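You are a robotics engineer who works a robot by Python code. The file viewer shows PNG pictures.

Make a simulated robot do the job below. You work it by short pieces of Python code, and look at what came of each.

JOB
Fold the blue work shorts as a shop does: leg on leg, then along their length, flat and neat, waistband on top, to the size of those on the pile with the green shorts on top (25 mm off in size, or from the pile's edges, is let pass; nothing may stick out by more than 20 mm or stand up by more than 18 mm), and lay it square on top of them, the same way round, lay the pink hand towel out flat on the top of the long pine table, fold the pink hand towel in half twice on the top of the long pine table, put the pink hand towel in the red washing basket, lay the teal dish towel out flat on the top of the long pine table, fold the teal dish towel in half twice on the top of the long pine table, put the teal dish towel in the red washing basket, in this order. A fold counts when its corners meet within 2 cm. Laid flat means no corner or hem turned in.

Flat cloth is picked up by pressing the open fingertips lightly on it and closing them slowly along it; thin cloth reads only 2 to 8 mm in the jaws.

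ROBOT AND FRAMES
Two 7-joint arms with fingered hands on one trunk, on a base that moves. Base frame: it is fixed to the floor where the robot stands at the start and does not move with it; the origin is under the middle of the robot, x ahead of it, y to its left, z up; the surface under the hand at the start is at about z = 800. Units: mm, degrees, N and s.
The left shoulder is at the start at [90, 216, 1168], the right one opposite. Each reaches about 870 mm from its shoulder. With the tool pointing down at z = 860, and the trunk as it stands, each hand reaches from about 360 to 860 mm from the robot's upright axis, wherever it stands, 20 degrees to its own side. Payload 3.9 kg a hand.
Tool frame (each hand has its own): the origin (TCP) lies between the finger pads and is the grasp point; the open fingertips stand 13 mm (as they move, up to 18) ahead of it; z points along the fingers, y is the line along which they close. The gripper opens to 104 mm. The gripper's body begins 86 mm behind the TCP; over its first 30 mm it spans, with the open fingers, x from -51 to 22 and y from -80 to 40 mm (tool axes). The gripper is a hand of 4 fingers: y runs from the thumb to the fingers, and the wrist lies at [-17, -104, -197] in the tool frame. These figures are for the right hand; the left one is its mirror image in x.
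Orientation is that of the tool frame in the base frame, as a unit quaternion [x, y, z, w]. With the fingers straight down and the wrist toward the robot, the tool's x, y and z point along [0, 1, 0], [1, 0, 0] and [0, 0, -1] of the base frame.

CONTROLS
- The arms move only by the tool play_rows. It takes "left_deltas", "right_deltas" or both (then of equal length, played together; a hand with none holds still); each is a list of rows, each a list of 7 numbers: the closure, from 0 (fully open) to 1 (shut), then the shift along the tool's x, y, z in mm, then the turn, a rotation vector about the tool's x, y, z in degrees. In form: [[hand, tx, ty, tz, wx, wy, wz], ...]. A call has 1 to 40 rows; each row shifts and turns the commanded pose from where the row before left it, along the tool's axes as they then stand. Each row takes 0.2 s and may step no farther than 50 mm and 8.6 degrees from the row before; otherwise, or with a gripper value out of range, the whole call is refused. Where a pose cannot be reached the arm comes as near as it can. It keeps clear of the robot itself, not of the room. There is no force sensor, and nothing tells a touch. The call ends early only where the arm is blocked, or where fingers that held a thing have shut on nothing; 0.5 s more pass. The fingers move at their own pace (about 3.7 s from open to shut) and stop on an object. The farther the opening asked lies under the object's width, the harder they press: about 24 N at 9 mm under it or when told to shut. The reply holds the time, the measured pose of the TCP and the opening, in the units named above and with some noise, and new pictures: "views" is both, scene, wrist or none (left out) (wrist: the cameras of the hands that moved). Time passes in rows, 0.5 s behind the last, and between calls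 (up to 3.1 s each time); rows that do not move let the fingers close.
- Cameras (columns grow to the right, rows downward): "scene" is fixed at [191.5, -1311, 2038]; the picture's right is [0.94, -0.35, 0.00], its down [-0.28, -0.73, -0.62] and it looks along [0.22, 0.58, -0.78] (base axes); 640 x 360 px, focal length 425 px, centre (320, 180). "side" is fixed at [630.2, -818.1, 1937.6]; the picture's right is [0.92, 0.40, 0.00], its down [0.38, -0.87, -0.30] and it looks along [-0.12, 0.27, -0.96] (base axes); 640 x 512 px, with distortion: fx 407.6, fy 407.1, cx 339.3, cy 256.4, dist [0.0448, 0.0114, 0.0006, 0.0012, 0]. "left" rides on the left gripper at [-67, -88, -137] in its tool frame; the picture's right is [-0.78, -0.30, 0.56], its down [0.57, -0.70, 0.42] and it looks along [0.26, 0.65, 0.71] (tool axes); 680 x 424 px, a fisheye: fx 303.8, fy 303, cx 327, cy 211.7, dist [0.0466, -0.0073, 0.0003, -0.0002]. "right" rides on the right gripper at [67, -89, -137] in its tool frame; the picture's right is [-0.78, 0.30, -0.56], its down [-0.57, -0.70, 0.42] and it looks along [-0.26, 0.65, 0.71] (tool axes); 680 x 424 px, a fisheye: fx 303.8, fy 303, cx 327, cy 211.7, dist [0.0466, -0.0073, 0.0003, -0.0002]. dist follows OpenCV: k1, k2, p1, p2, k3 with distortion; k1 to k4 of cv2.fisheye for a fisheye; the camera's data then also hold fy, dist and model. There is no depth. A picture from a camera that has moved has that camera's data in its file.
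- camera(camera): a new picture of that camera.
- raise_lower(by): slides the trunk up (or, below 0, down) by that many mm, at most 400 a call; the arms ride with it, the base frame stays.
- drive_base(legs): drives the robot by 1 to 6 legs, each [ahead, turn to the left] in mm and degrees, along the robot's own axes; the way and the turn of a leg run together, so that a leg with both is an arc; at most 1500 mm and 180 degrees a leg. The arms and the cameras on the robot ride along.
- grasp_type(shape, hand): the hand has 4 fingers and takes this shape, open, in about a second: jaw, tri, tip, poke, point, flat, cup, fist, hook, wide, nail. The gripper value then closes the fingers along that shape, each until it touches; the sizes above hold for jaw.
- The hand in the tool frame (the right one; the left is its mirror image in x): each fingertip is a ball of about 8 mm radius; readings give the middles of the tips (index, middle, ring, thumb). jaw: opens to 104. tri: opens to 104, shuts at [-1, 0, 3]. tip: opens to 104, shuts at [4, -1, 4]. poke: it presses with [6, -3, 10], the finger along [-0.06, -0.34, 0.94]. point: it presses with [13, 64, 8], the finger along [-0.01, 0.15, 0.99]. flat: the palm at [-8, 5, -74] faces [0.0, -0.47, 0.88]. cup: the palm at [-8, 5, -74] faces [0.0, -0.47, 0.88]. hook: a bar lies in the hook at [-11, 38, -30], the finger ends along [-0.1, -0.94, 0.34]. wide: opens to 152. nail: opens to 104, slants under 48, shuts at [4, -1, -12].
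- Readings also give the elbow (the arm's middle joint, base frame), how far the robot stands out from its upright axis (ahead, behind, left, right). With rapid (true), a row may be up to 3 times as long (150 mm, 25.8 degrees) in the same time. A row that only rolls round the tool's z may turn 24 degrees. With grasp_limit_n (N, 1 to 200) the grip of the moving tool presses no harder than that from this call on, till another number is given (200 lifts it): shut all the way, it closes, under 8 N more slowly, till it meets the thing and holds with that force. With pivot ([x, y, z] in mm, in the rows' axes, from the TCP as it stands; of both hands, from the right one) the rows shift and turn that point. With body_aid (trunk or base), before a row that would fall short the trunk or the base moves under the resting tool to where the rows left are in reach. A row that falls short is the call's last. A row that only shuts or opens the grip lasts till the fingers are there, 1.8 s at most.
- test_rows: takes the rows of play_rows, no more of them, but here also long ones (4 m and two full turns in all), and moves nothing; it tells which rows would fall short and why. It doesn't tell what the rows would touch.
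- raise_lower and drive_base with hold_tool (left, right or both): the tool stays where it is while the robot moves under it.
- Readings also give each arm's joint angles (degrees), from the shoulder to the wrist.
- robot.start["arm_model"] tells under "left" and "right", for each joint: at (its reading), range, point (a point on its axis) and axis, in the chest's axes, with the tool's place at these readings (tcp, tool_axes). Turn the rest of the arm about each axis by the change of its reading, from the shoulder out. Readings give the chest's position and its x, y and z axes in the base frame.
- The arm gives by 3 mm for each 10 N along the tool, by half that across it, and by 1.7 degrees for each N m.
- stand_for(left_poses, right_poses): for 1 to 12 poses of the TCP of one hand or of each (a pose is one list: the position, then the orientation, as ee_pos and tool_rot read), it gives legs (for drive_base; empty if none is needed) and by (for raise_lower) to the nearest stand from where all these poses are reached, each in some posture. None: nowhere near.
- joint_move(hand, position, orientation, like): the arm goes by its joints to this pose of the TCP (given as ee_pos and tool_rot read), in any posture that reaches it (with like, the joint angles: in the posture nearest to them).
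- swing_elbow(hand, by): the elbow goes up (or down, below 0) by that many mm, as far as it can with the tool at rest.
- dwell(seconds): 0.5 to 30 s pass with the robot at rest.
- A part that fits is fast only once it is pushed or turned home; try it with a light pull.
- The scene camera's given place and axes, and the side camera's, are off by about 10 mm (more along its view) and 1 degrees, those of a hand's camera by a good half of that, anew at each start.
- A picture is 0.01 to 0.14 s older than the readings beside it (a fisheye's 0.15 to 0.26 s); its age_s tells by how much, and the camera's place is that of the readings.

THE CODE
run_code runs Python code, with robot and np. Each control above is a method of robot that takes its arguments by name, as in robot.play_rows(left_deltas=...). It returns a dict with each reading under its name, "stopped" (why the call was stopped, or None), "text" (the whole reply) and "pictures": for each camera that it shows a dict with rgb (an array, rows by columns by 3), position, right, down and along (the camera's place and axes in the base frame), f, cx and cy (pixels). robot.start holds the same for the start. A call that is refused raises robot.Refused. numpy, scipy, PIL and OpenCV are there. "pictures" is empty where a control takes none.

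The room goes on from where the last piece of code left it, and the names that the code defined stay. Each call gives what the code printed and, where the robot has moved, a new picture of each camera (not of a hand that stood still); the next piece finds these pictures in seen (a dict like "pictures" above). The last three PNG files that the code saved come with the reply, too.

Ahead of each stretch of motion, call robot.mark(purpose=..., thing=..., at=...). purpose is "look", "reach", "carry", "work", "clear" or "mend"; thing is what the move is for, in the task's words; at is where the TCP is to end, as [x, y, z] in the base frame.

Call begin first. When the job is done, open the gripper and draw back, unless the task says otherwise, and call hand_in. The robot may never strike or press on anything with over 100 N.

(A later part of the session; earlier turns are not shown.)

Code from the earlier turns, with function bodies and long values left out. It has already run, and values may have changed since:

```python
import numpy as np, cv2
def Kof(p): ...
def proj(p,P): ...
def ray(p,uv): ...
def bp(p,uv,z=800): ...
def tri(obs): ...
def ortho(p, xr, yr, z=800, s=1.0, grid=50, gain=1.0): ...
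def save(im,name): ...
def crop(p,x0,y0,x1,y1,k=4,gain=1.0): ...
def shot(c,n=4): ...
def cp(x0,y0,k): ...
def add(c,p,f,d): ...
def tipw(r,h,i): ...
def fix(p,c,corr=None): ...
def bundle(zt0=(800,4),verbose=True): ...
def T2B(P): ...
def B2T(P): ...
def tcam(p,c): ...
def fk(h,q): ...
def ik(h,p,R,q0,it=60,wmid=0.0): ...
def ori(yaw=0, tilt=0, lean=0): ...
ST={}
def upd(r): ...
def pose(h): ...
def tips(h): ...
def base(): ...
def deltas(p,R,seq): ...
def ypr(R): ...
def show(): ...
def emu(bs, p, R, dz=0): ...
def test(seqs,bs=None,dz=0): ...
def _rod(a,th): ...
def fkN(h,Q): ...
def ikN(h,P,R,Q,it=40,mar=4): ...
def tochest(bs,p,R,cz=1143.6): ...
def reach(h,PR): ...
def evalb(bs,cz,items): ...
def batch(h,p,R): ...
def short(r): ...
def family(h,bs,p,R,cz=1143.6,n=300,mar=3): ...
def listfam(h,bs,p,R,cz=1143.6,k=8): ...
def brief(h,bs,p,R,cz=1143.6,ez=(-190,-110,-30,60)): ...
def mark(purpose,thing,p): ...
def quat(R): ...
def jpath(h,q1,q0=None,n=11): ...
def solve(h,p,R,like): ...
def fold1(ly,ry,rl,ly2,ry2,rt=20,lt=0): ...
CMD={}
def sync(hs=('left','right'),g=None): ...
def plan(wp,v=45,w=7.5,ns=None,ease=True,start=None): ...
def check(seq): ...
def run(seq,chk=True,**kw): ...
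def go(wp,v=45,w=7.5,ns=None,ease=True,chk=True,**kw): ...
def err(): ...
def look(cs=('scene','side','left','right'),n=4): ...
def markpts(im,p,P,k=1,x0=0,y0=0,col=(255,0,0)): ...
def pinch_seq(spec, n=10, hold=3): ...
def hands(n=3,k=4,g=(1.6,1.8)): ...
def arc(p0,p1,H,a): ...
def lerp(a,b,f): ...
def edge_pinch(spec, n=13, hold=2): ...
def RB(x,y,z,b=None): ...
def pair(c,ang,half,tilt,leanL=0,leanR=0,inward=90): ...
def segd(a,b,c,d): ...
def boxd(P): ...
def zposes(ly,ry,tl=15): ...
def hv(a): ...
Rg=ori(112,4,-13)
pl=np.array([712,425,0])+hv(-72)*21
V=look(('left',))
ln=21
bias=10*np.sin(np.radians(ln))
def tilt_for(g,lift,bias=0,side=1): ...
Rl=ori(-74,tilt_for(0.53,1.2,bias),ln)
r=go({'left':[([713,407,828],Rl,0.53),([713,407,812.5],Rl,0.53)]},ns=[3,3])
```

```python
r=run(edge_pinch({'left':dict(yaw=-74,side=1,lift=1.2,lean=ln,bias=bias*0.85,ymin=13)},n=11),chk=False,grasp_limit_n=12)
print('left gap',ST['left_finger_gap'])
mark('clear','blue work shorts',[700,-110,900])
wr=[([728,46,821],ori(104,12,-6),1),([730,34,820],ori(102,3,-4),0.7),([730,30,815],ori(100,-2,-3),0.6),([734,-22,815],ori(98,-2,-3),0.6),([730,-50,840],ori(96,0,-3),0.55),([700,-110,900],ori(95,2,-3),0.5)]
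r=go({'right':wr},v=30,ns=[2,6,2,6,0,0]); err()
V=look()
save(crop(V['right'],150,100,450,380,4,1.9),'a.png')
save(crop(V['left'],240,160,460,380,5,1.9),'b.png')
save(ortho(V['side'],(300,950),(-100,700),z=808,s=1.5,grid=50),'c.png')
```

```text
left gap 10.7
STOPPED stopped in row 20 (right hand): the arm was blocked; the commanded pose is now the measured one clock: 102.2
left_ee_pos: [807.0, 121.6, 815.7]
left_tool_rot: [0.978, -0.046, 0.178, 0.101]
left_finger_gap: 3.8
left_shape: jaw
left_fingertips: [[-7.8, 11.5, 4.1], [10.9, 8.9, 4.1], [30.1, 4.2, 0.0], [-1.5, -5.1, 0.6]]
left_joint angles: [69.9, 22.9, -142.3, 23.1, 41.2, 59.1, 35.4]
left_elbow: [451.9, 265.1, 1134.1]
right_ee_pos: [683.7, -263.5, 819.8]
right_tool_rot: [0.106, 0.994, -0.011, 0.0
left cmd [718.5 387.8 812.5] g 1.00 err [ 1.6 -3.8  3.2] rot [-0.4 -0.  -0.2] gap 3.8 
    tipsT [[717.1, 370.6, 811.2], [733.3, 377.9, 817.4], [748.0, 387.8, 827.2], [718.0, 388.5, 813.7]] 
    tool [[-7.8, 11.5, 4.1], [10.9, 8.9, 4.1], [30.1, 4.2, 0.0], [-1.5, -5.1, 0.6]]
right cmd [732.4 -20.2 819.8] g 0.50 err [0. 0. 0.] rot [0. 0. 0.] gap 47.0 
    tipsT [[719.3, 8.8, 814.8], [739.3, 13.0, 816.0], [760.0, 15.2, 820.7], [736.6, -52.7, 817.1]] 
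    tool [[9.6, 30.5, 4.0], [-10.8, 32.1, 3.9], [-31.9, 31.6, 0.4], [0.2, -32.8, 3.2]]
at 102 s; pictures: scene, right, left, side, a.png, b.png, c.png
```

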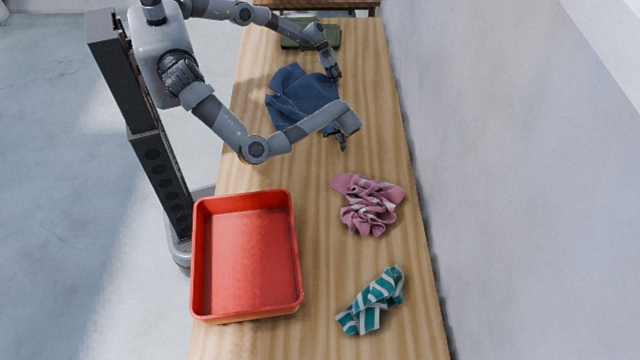

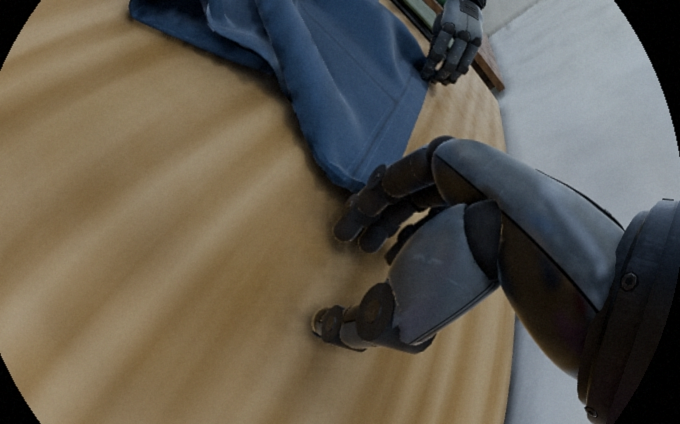

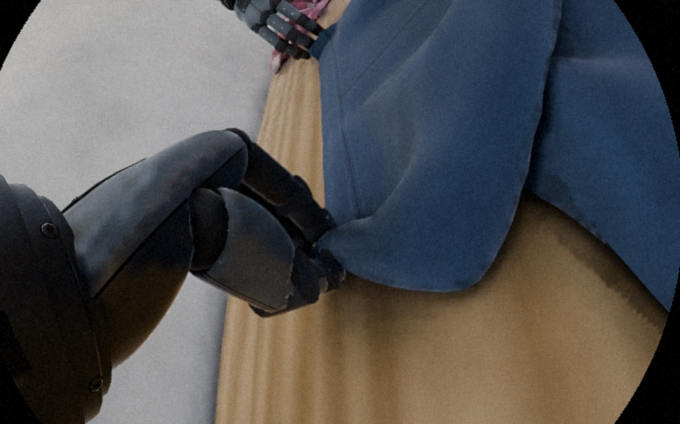

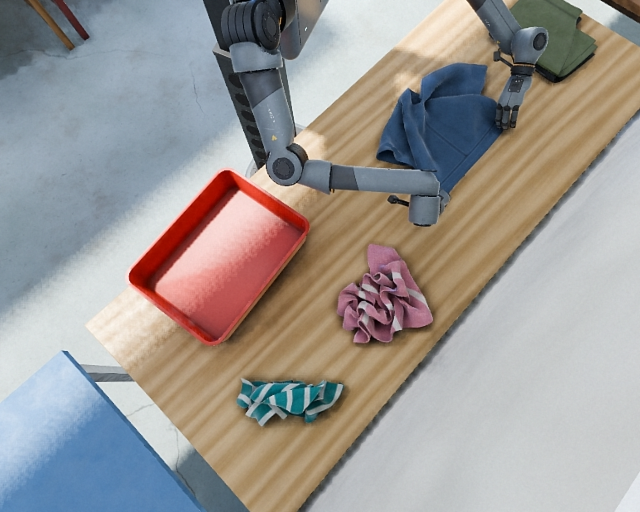

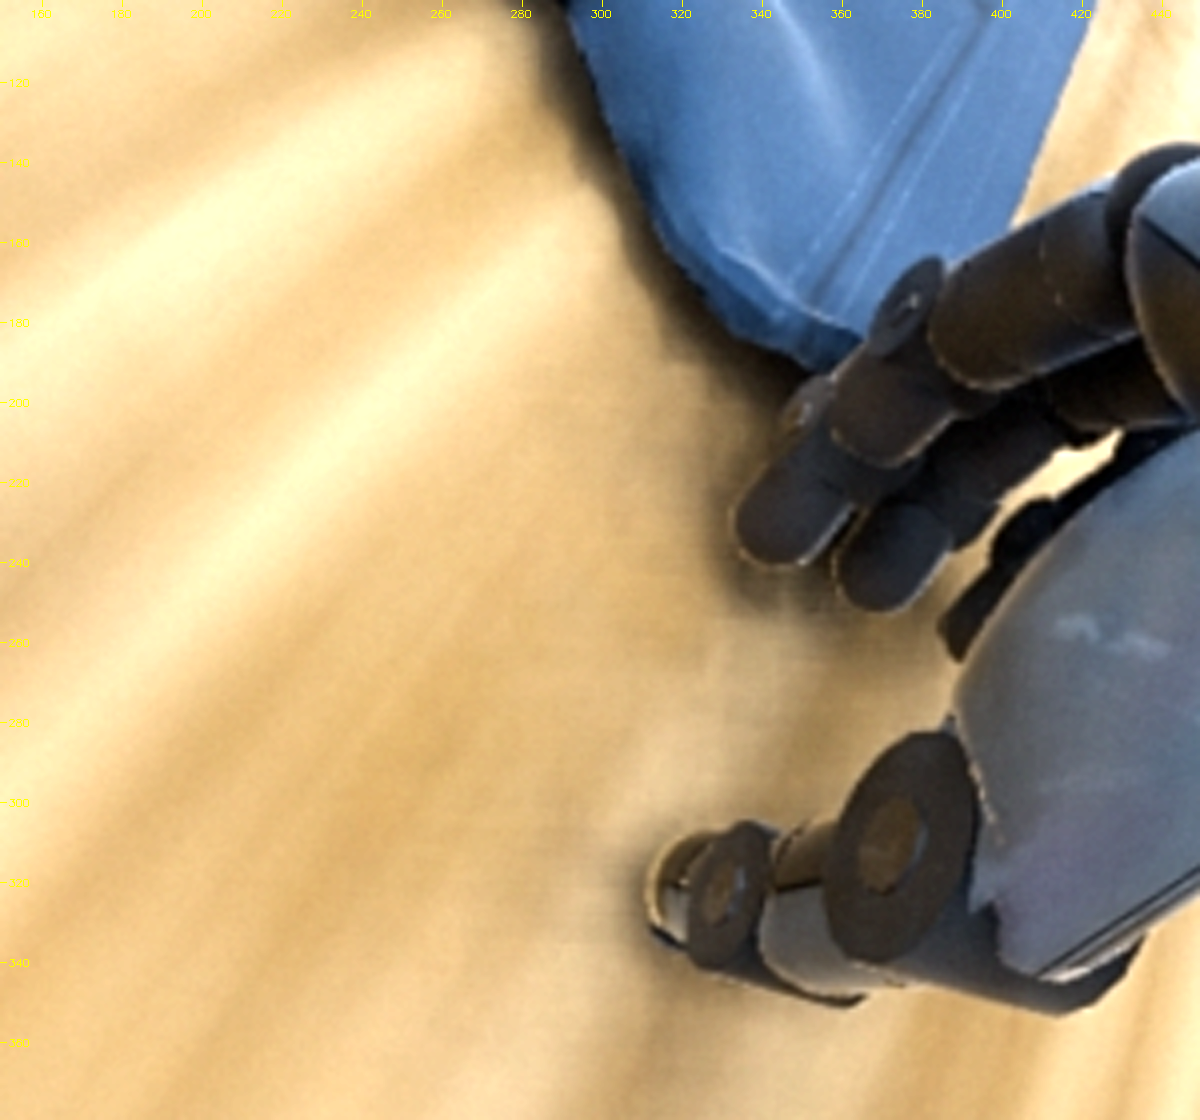

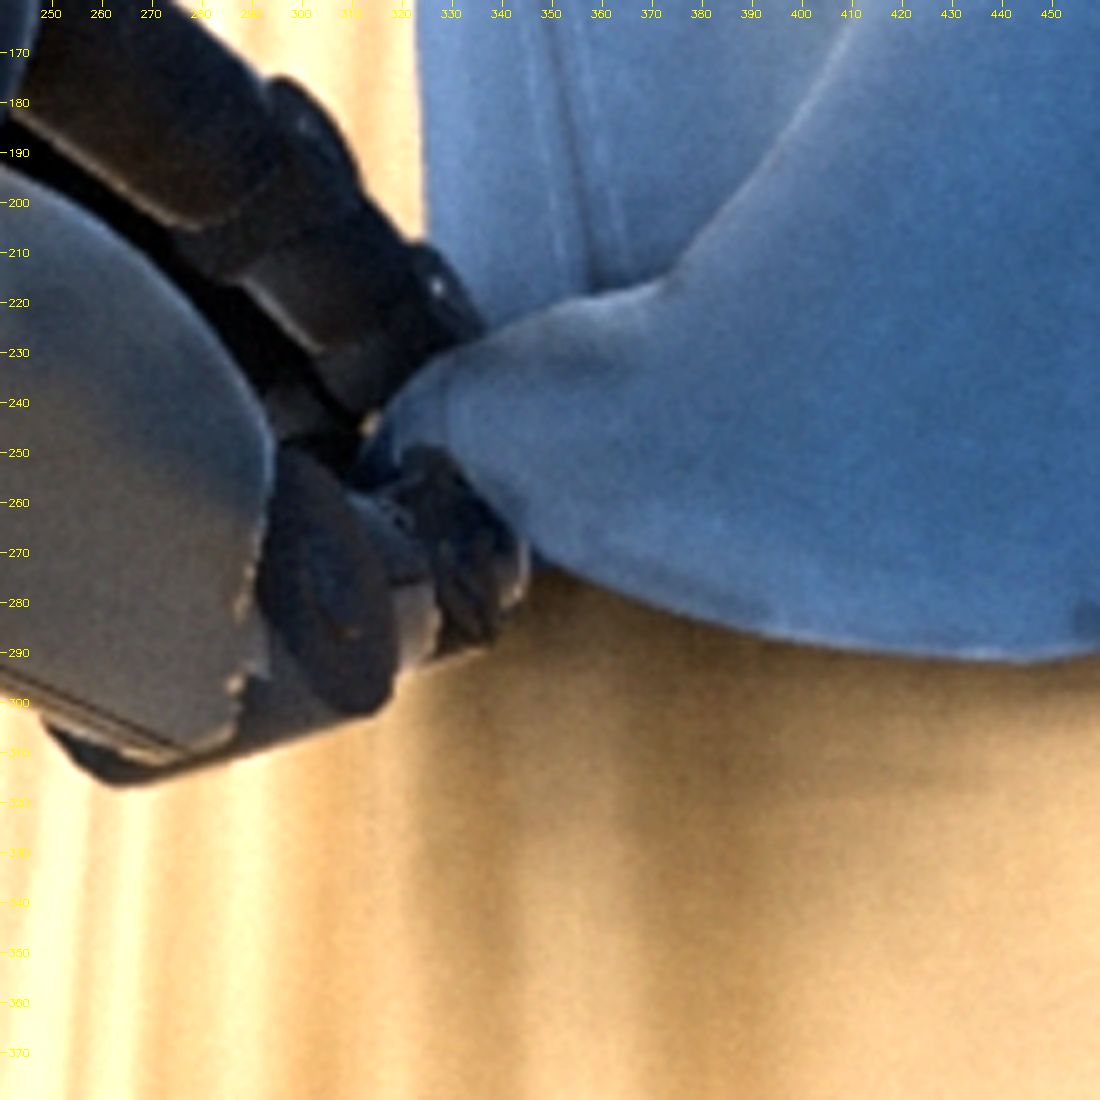

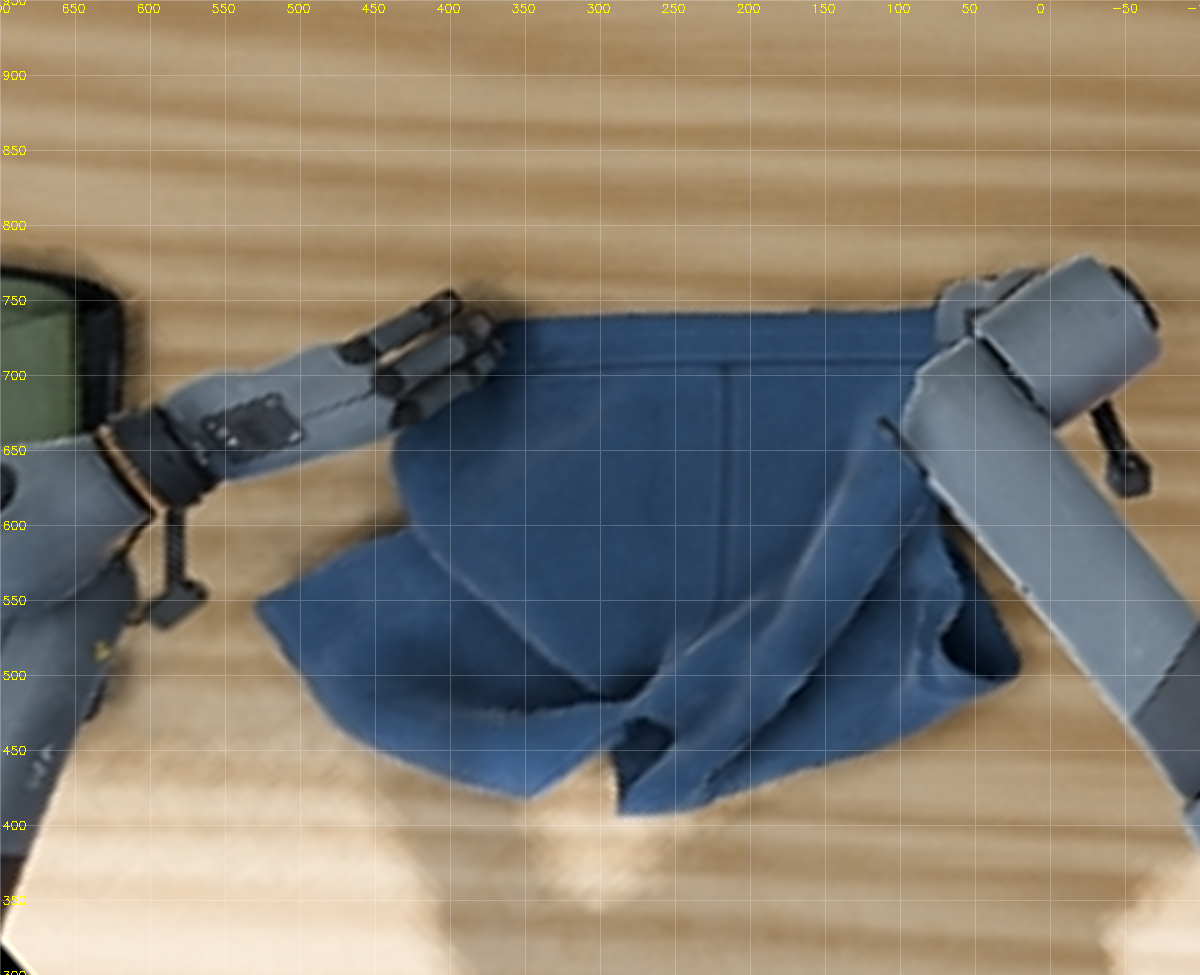

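```python
CMD['right']=(CMD['right'][0],CMD['right'][1],0.55)
mark('clear','blue work shorts',[705,-90,890])
r=go({'right':[([728,-35,845],ori(96,0,-3),0.52),([705,-90,890],ori(95,2,-3),0.47)]},v=35); err()
V=look()
save(crop(V['right'],200,60,440,280,5,1.9),'a.png')
save(np.hstack([ortho(V[c],(620,800),(-20,160),z=810,s=4,grid=20,gain=1.6) for c in ('right','side')]),'b.png')
```

```text
left cmd [718.5 387.8 812.5] g 1.00 err [ 1.5 -3.7  3.3] rot [-0.3 -0.  -0.2] gap 3.8 
    tipsT [[717.0, 370.6, 811.3], [733.2, 378.0, 817.5], [747.9, 387.9, 827.3], [717.8, 388.5, 813.8]] 
    tool [[-7.8, 11.5, 4.1], [10.9, 8.9, 4.1], [30.1, 4.2, 0.0], [-1.5, -5.1, 0.6]]
right cmd [705. -90. 890.] g 0.47 err [ 0.1 -0.1  0.4] rot [ 0.3 -0.1 -0.1] gap 53.6 
    tipsT [[692.9, -58.2, 886.9], [713.2, -54.2, 888.2], [734.3, -52.7, 894.1], [708.7, -125.4, 885.9]] 
    tool [[9.5, 32.8, 3.9], [-11.1, 34.9, 3.8], [-32.5, 34.7, -0.9], [-0.2, -35.6, 3.5]]
at 104 s; pictures: scene, right, side, a.png, b.png
```

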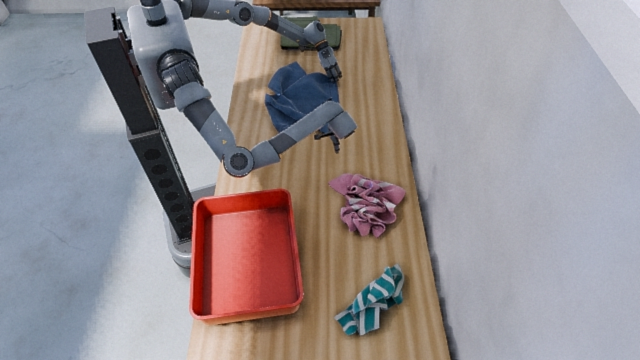

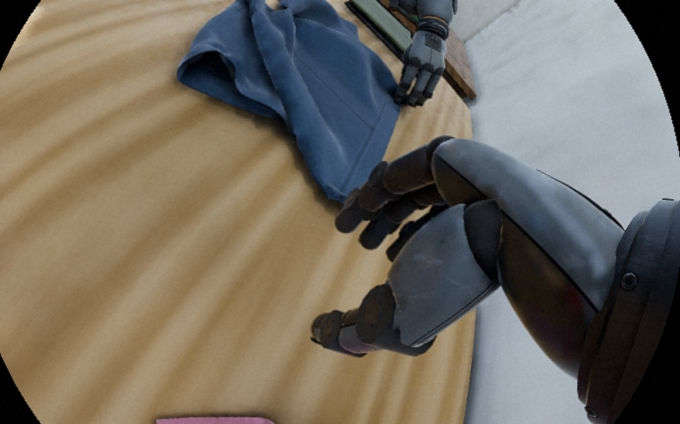

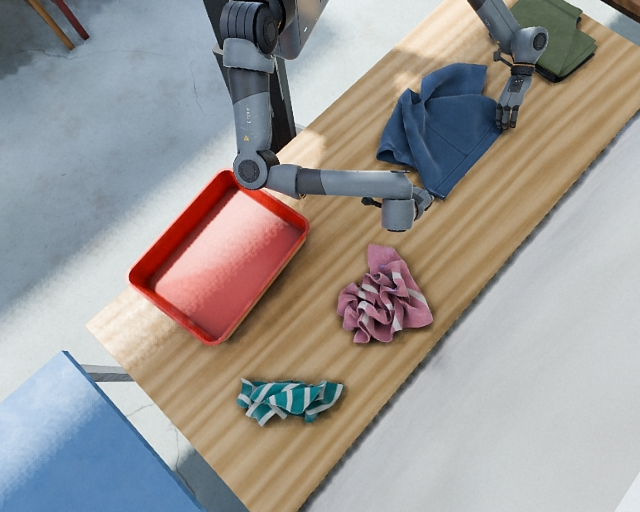

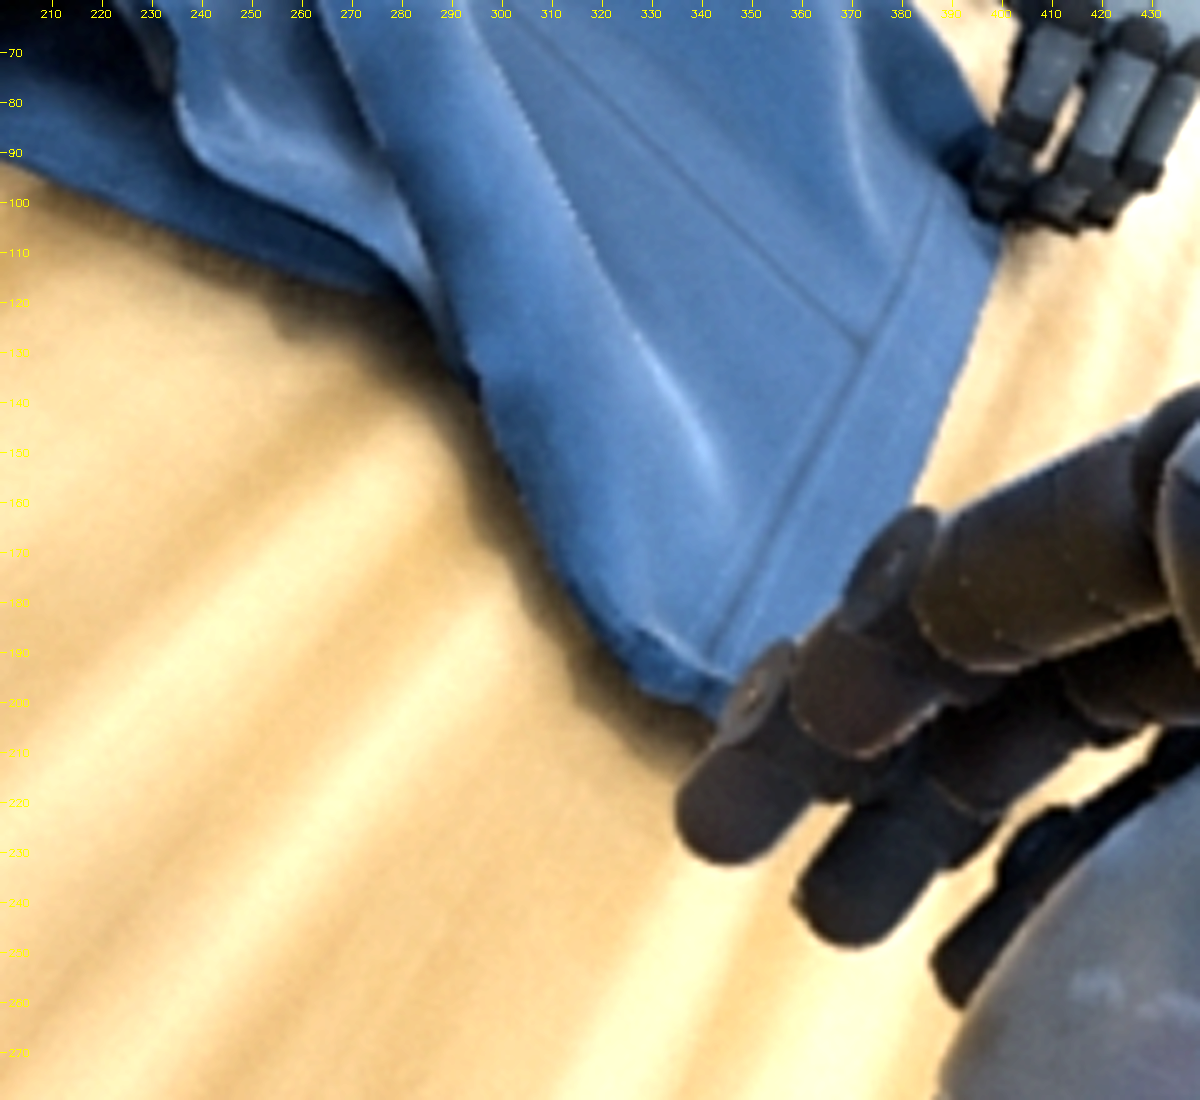

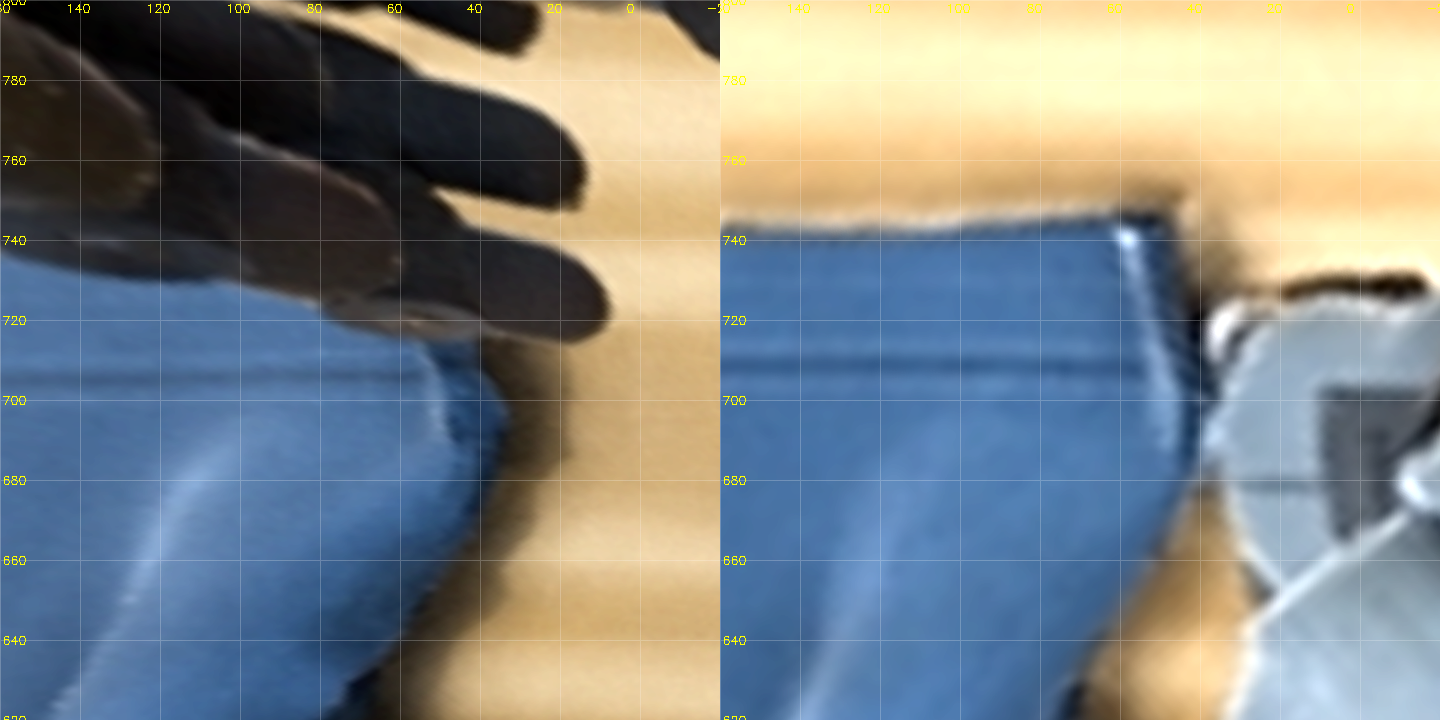

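```python
sync(('left',)); E0=CMD['left'][0].copy(); E1=np.array([731,62,836.])
wl=[(arc(E0,E1,105,a),ori(lerp(-74,-80,a/180),np.interp(a,[0,40,100,180],[9,12,3,-5]),lerp(21,27,a/180)),1) for a in (12,35,60,90,120,150,180)]
seq=plan({'left':wl},v=26); print(check(seq))
mark('mend','blue work shorts',E1)
r=run(seq); err()
V=look()
save(crop(V['right'],200,40,480,280,5,1.9),'a.png')
save(crop(V['left'],240,120,520,380,4,1.9),'b.png')
save(ortho(V['side'],(300,950),(-100,700),z=808,s=1.5,grid=50),'c.png')
```

```text
None
left cmd [731.  62. 836.] g 1.00 err [-1.2  0.2 -0.8] rot [-0.5  0.   0.1] gap 3.8 
    tipsT [[727.1, 50.4, 827.2], [743.0, 55.8, 835.9], [757.1, 62.7, 848.6], [727.7, 67.0, 834.3]] 
    tool [[-7.8, 11.5, 4.1], [10.9, 8.9, 4.1], [30.1, 4.2, 0.0], [-1.5, -5.1, 0.6]]
right cmd [705. -90. 890.] g 0.47 err [0.3 0.1 0.1] rot [ 0.3 -0.  -0.1] gap 53.6 
    tipsT [[693.1, -58.0, 886.7], [713.4, -54.1, 887.9], [734.4, -52.5, 893.7], [708.9, -125.2, 885.6]] 
    tool [[9.5, 32.8, 3.9], [-11.1, 34.9, 3.8], [-32.5, 34.7, -0.9], [-0.2, -35.6, 3.5]]
at 108 s; pictures: scene, left, side, a.png, b.png, c.png
```

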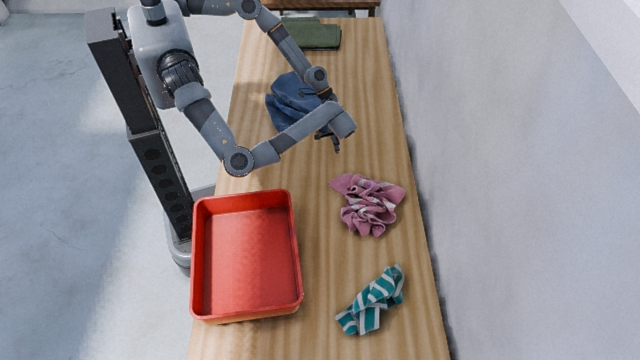

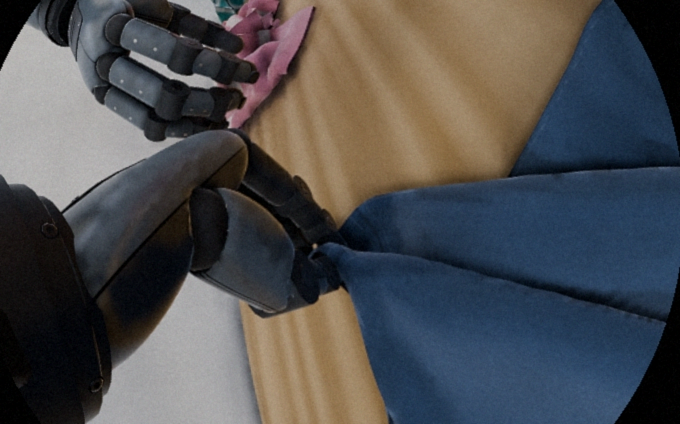

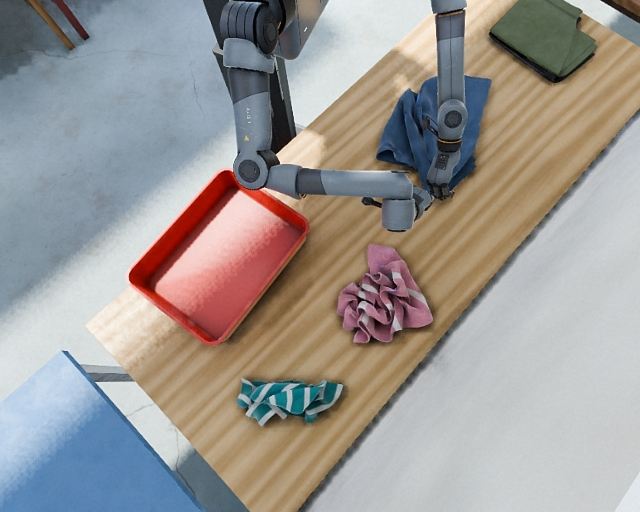

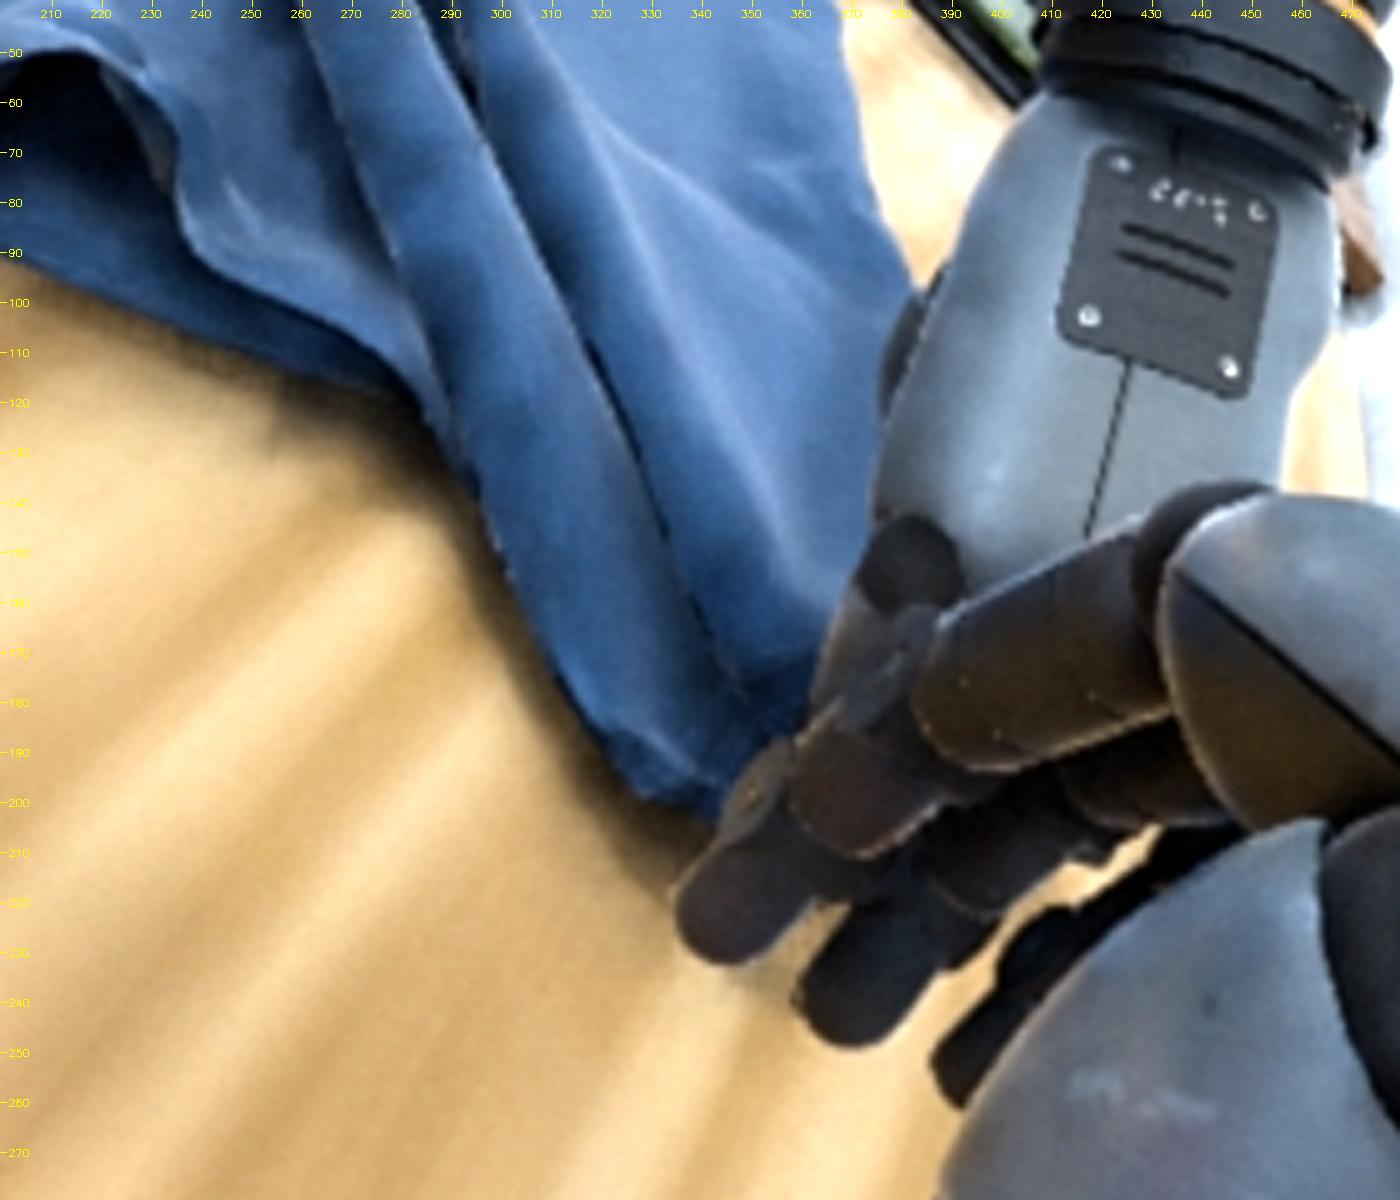

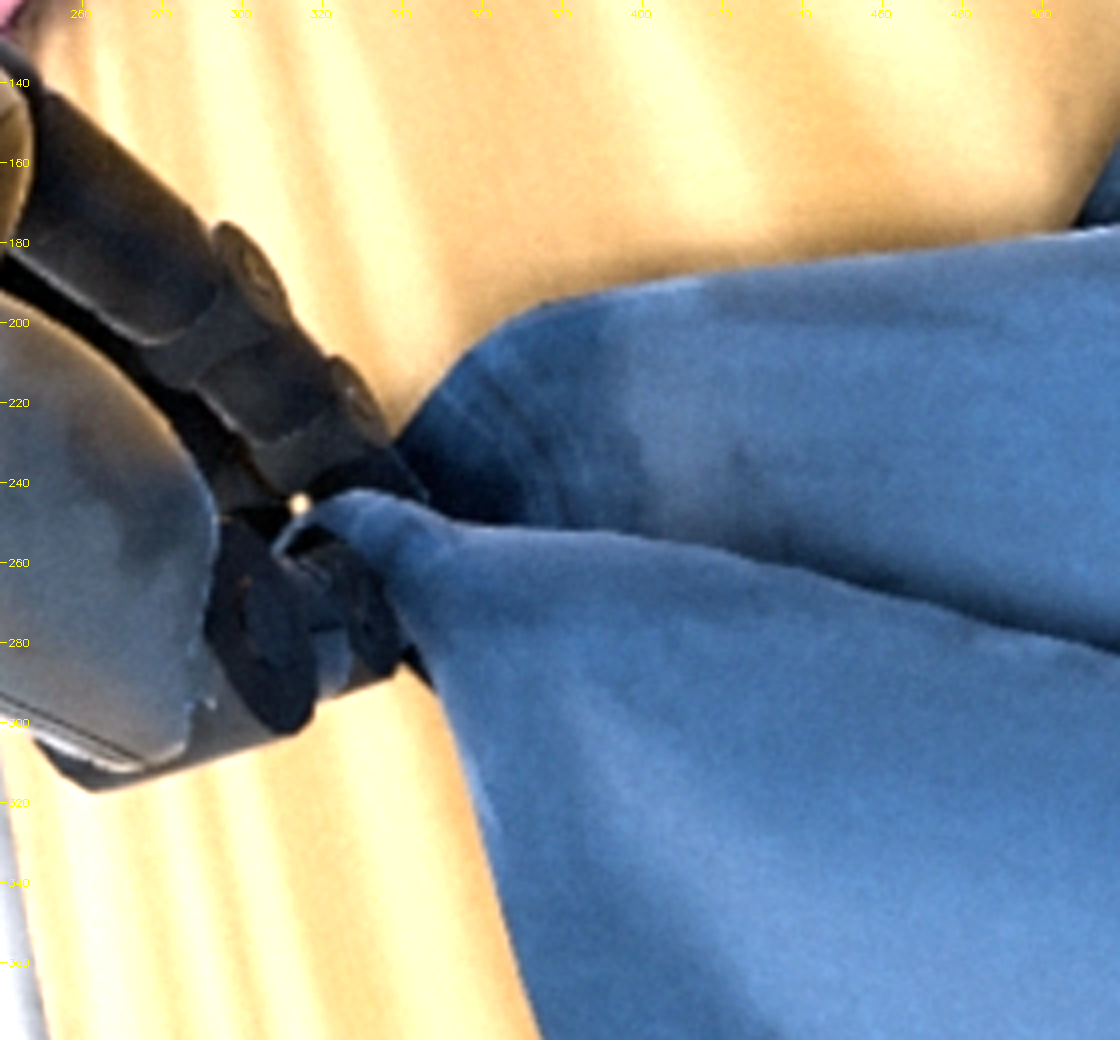

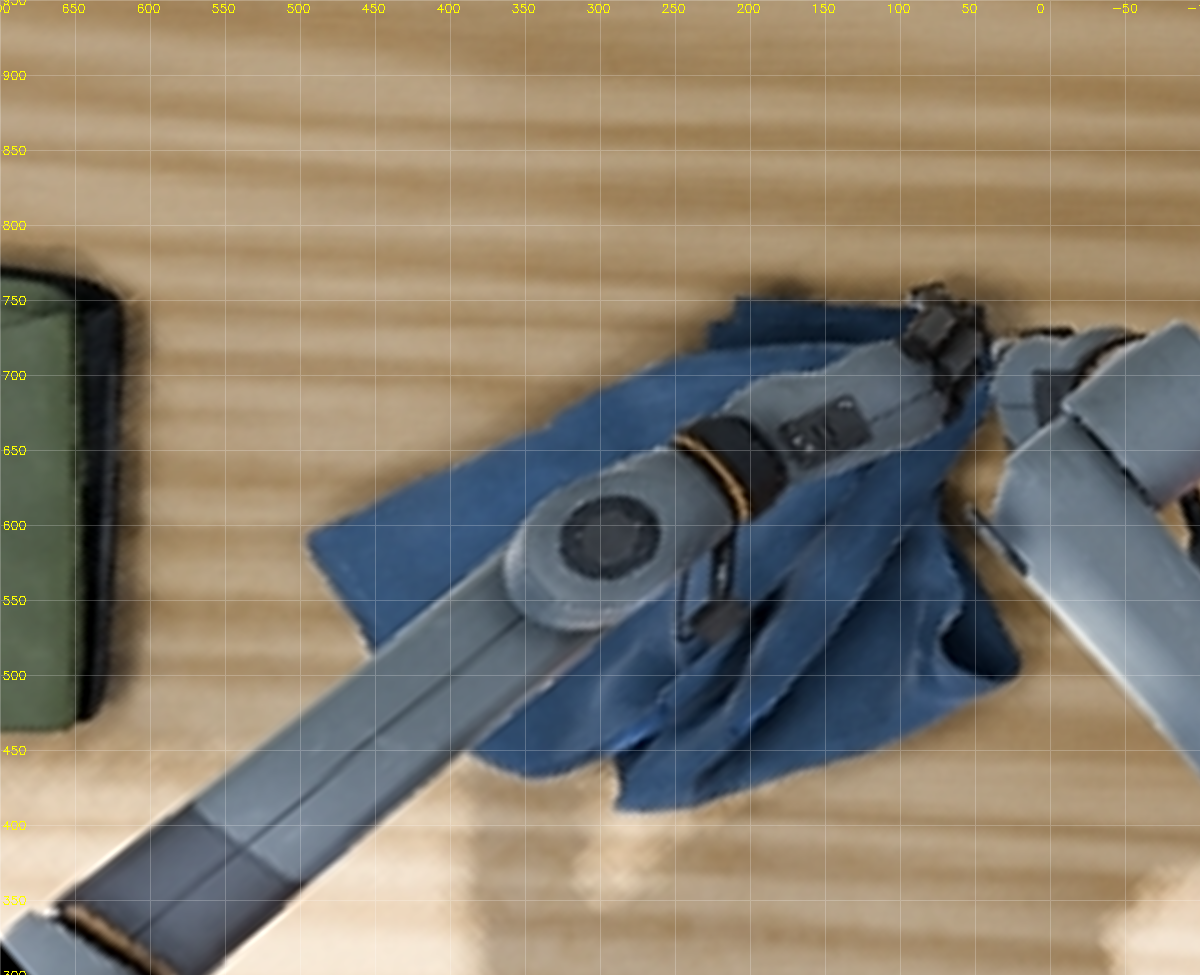

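```python
wl=[([731,60,829],ori(-80,-4,27),1),([733,47,831],ori(-81,0,27),0.7),([736,18,830],ori(-82,6,27),0.72),([735,5,850],ori(-82,6,27),0.7),([700,120,930],ori(-80,4,20),0.5),([640,330,950],ori(-75,3,10),0.47)]
wr=[([705,-100,892],ori(95,2,-3),0.47),([705,-118,895],ori(95,2,-3),0.47),([705,-135,897],ori(95,2,-3),0.47),([705,-140,897],ori(95,2,-3),0.47),([708,-90,890],ori(95,2,-3),0.47),([715,0,875],ori(95,2,-3),0.47)]
seq=plan({'left':wl,'right':wr},v=45,ns=[2,6,4,2,0,0]); print(check({'left':seq['left']}))
```

```text
None
at 108 s; pictures: scene, side
```

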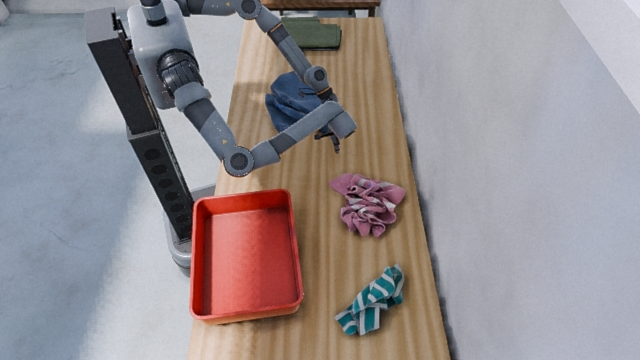

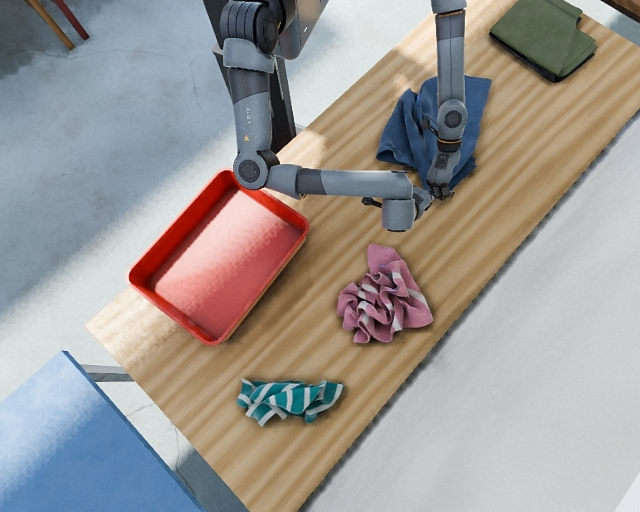

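```python
mark('clear','blue work shorts',[640,330,950])
r=run(seq,chk=False); show()
V=look()
save(crop(V['right'],150,40,480,330,4,1.9),'a.png')
save(crop(V['left'],200,0,600,424,3,1.9),'b.png')
save(ortho(V['side'],(300,950),(-100,700),z=808,s=1.5,grid=50),'c.png')
```

```text
t 114.7 stopped None base [96.  35.6 19.4] chest z 1232.5
left [638.9 331.3 948.7] ypr [-75.1   3.   10.1] gap 53.9 q [97.0, 53.0, -128.0, 79.0, 0.0, 40.0, 65.0] elb [ 293.  482. 1310.]
   tips [[-9.7, 33.8, 3.7], [10.6, 35.6, 3.9], [33.9, 36.1, -0.4], [-0.5, -37.1, 3.0]]
right [715.    0.4 875.1] ypr [95.1  1.8 -3. ] gap 53.6 q [23.0, 43.0, -17.0, 94.0, 78.0, -76.0, -55.0] elb [ 422. -279. 1047.]
   tips [[9.5, 32.8, 3.9], [-11.1, 34.9, 3.8], [-32.5, 34.7, -0.9], [-0.2, -35.6, 3.5]]
at 115 s; pictures: scene, right, left, side, a.png, b.png, c.png
```

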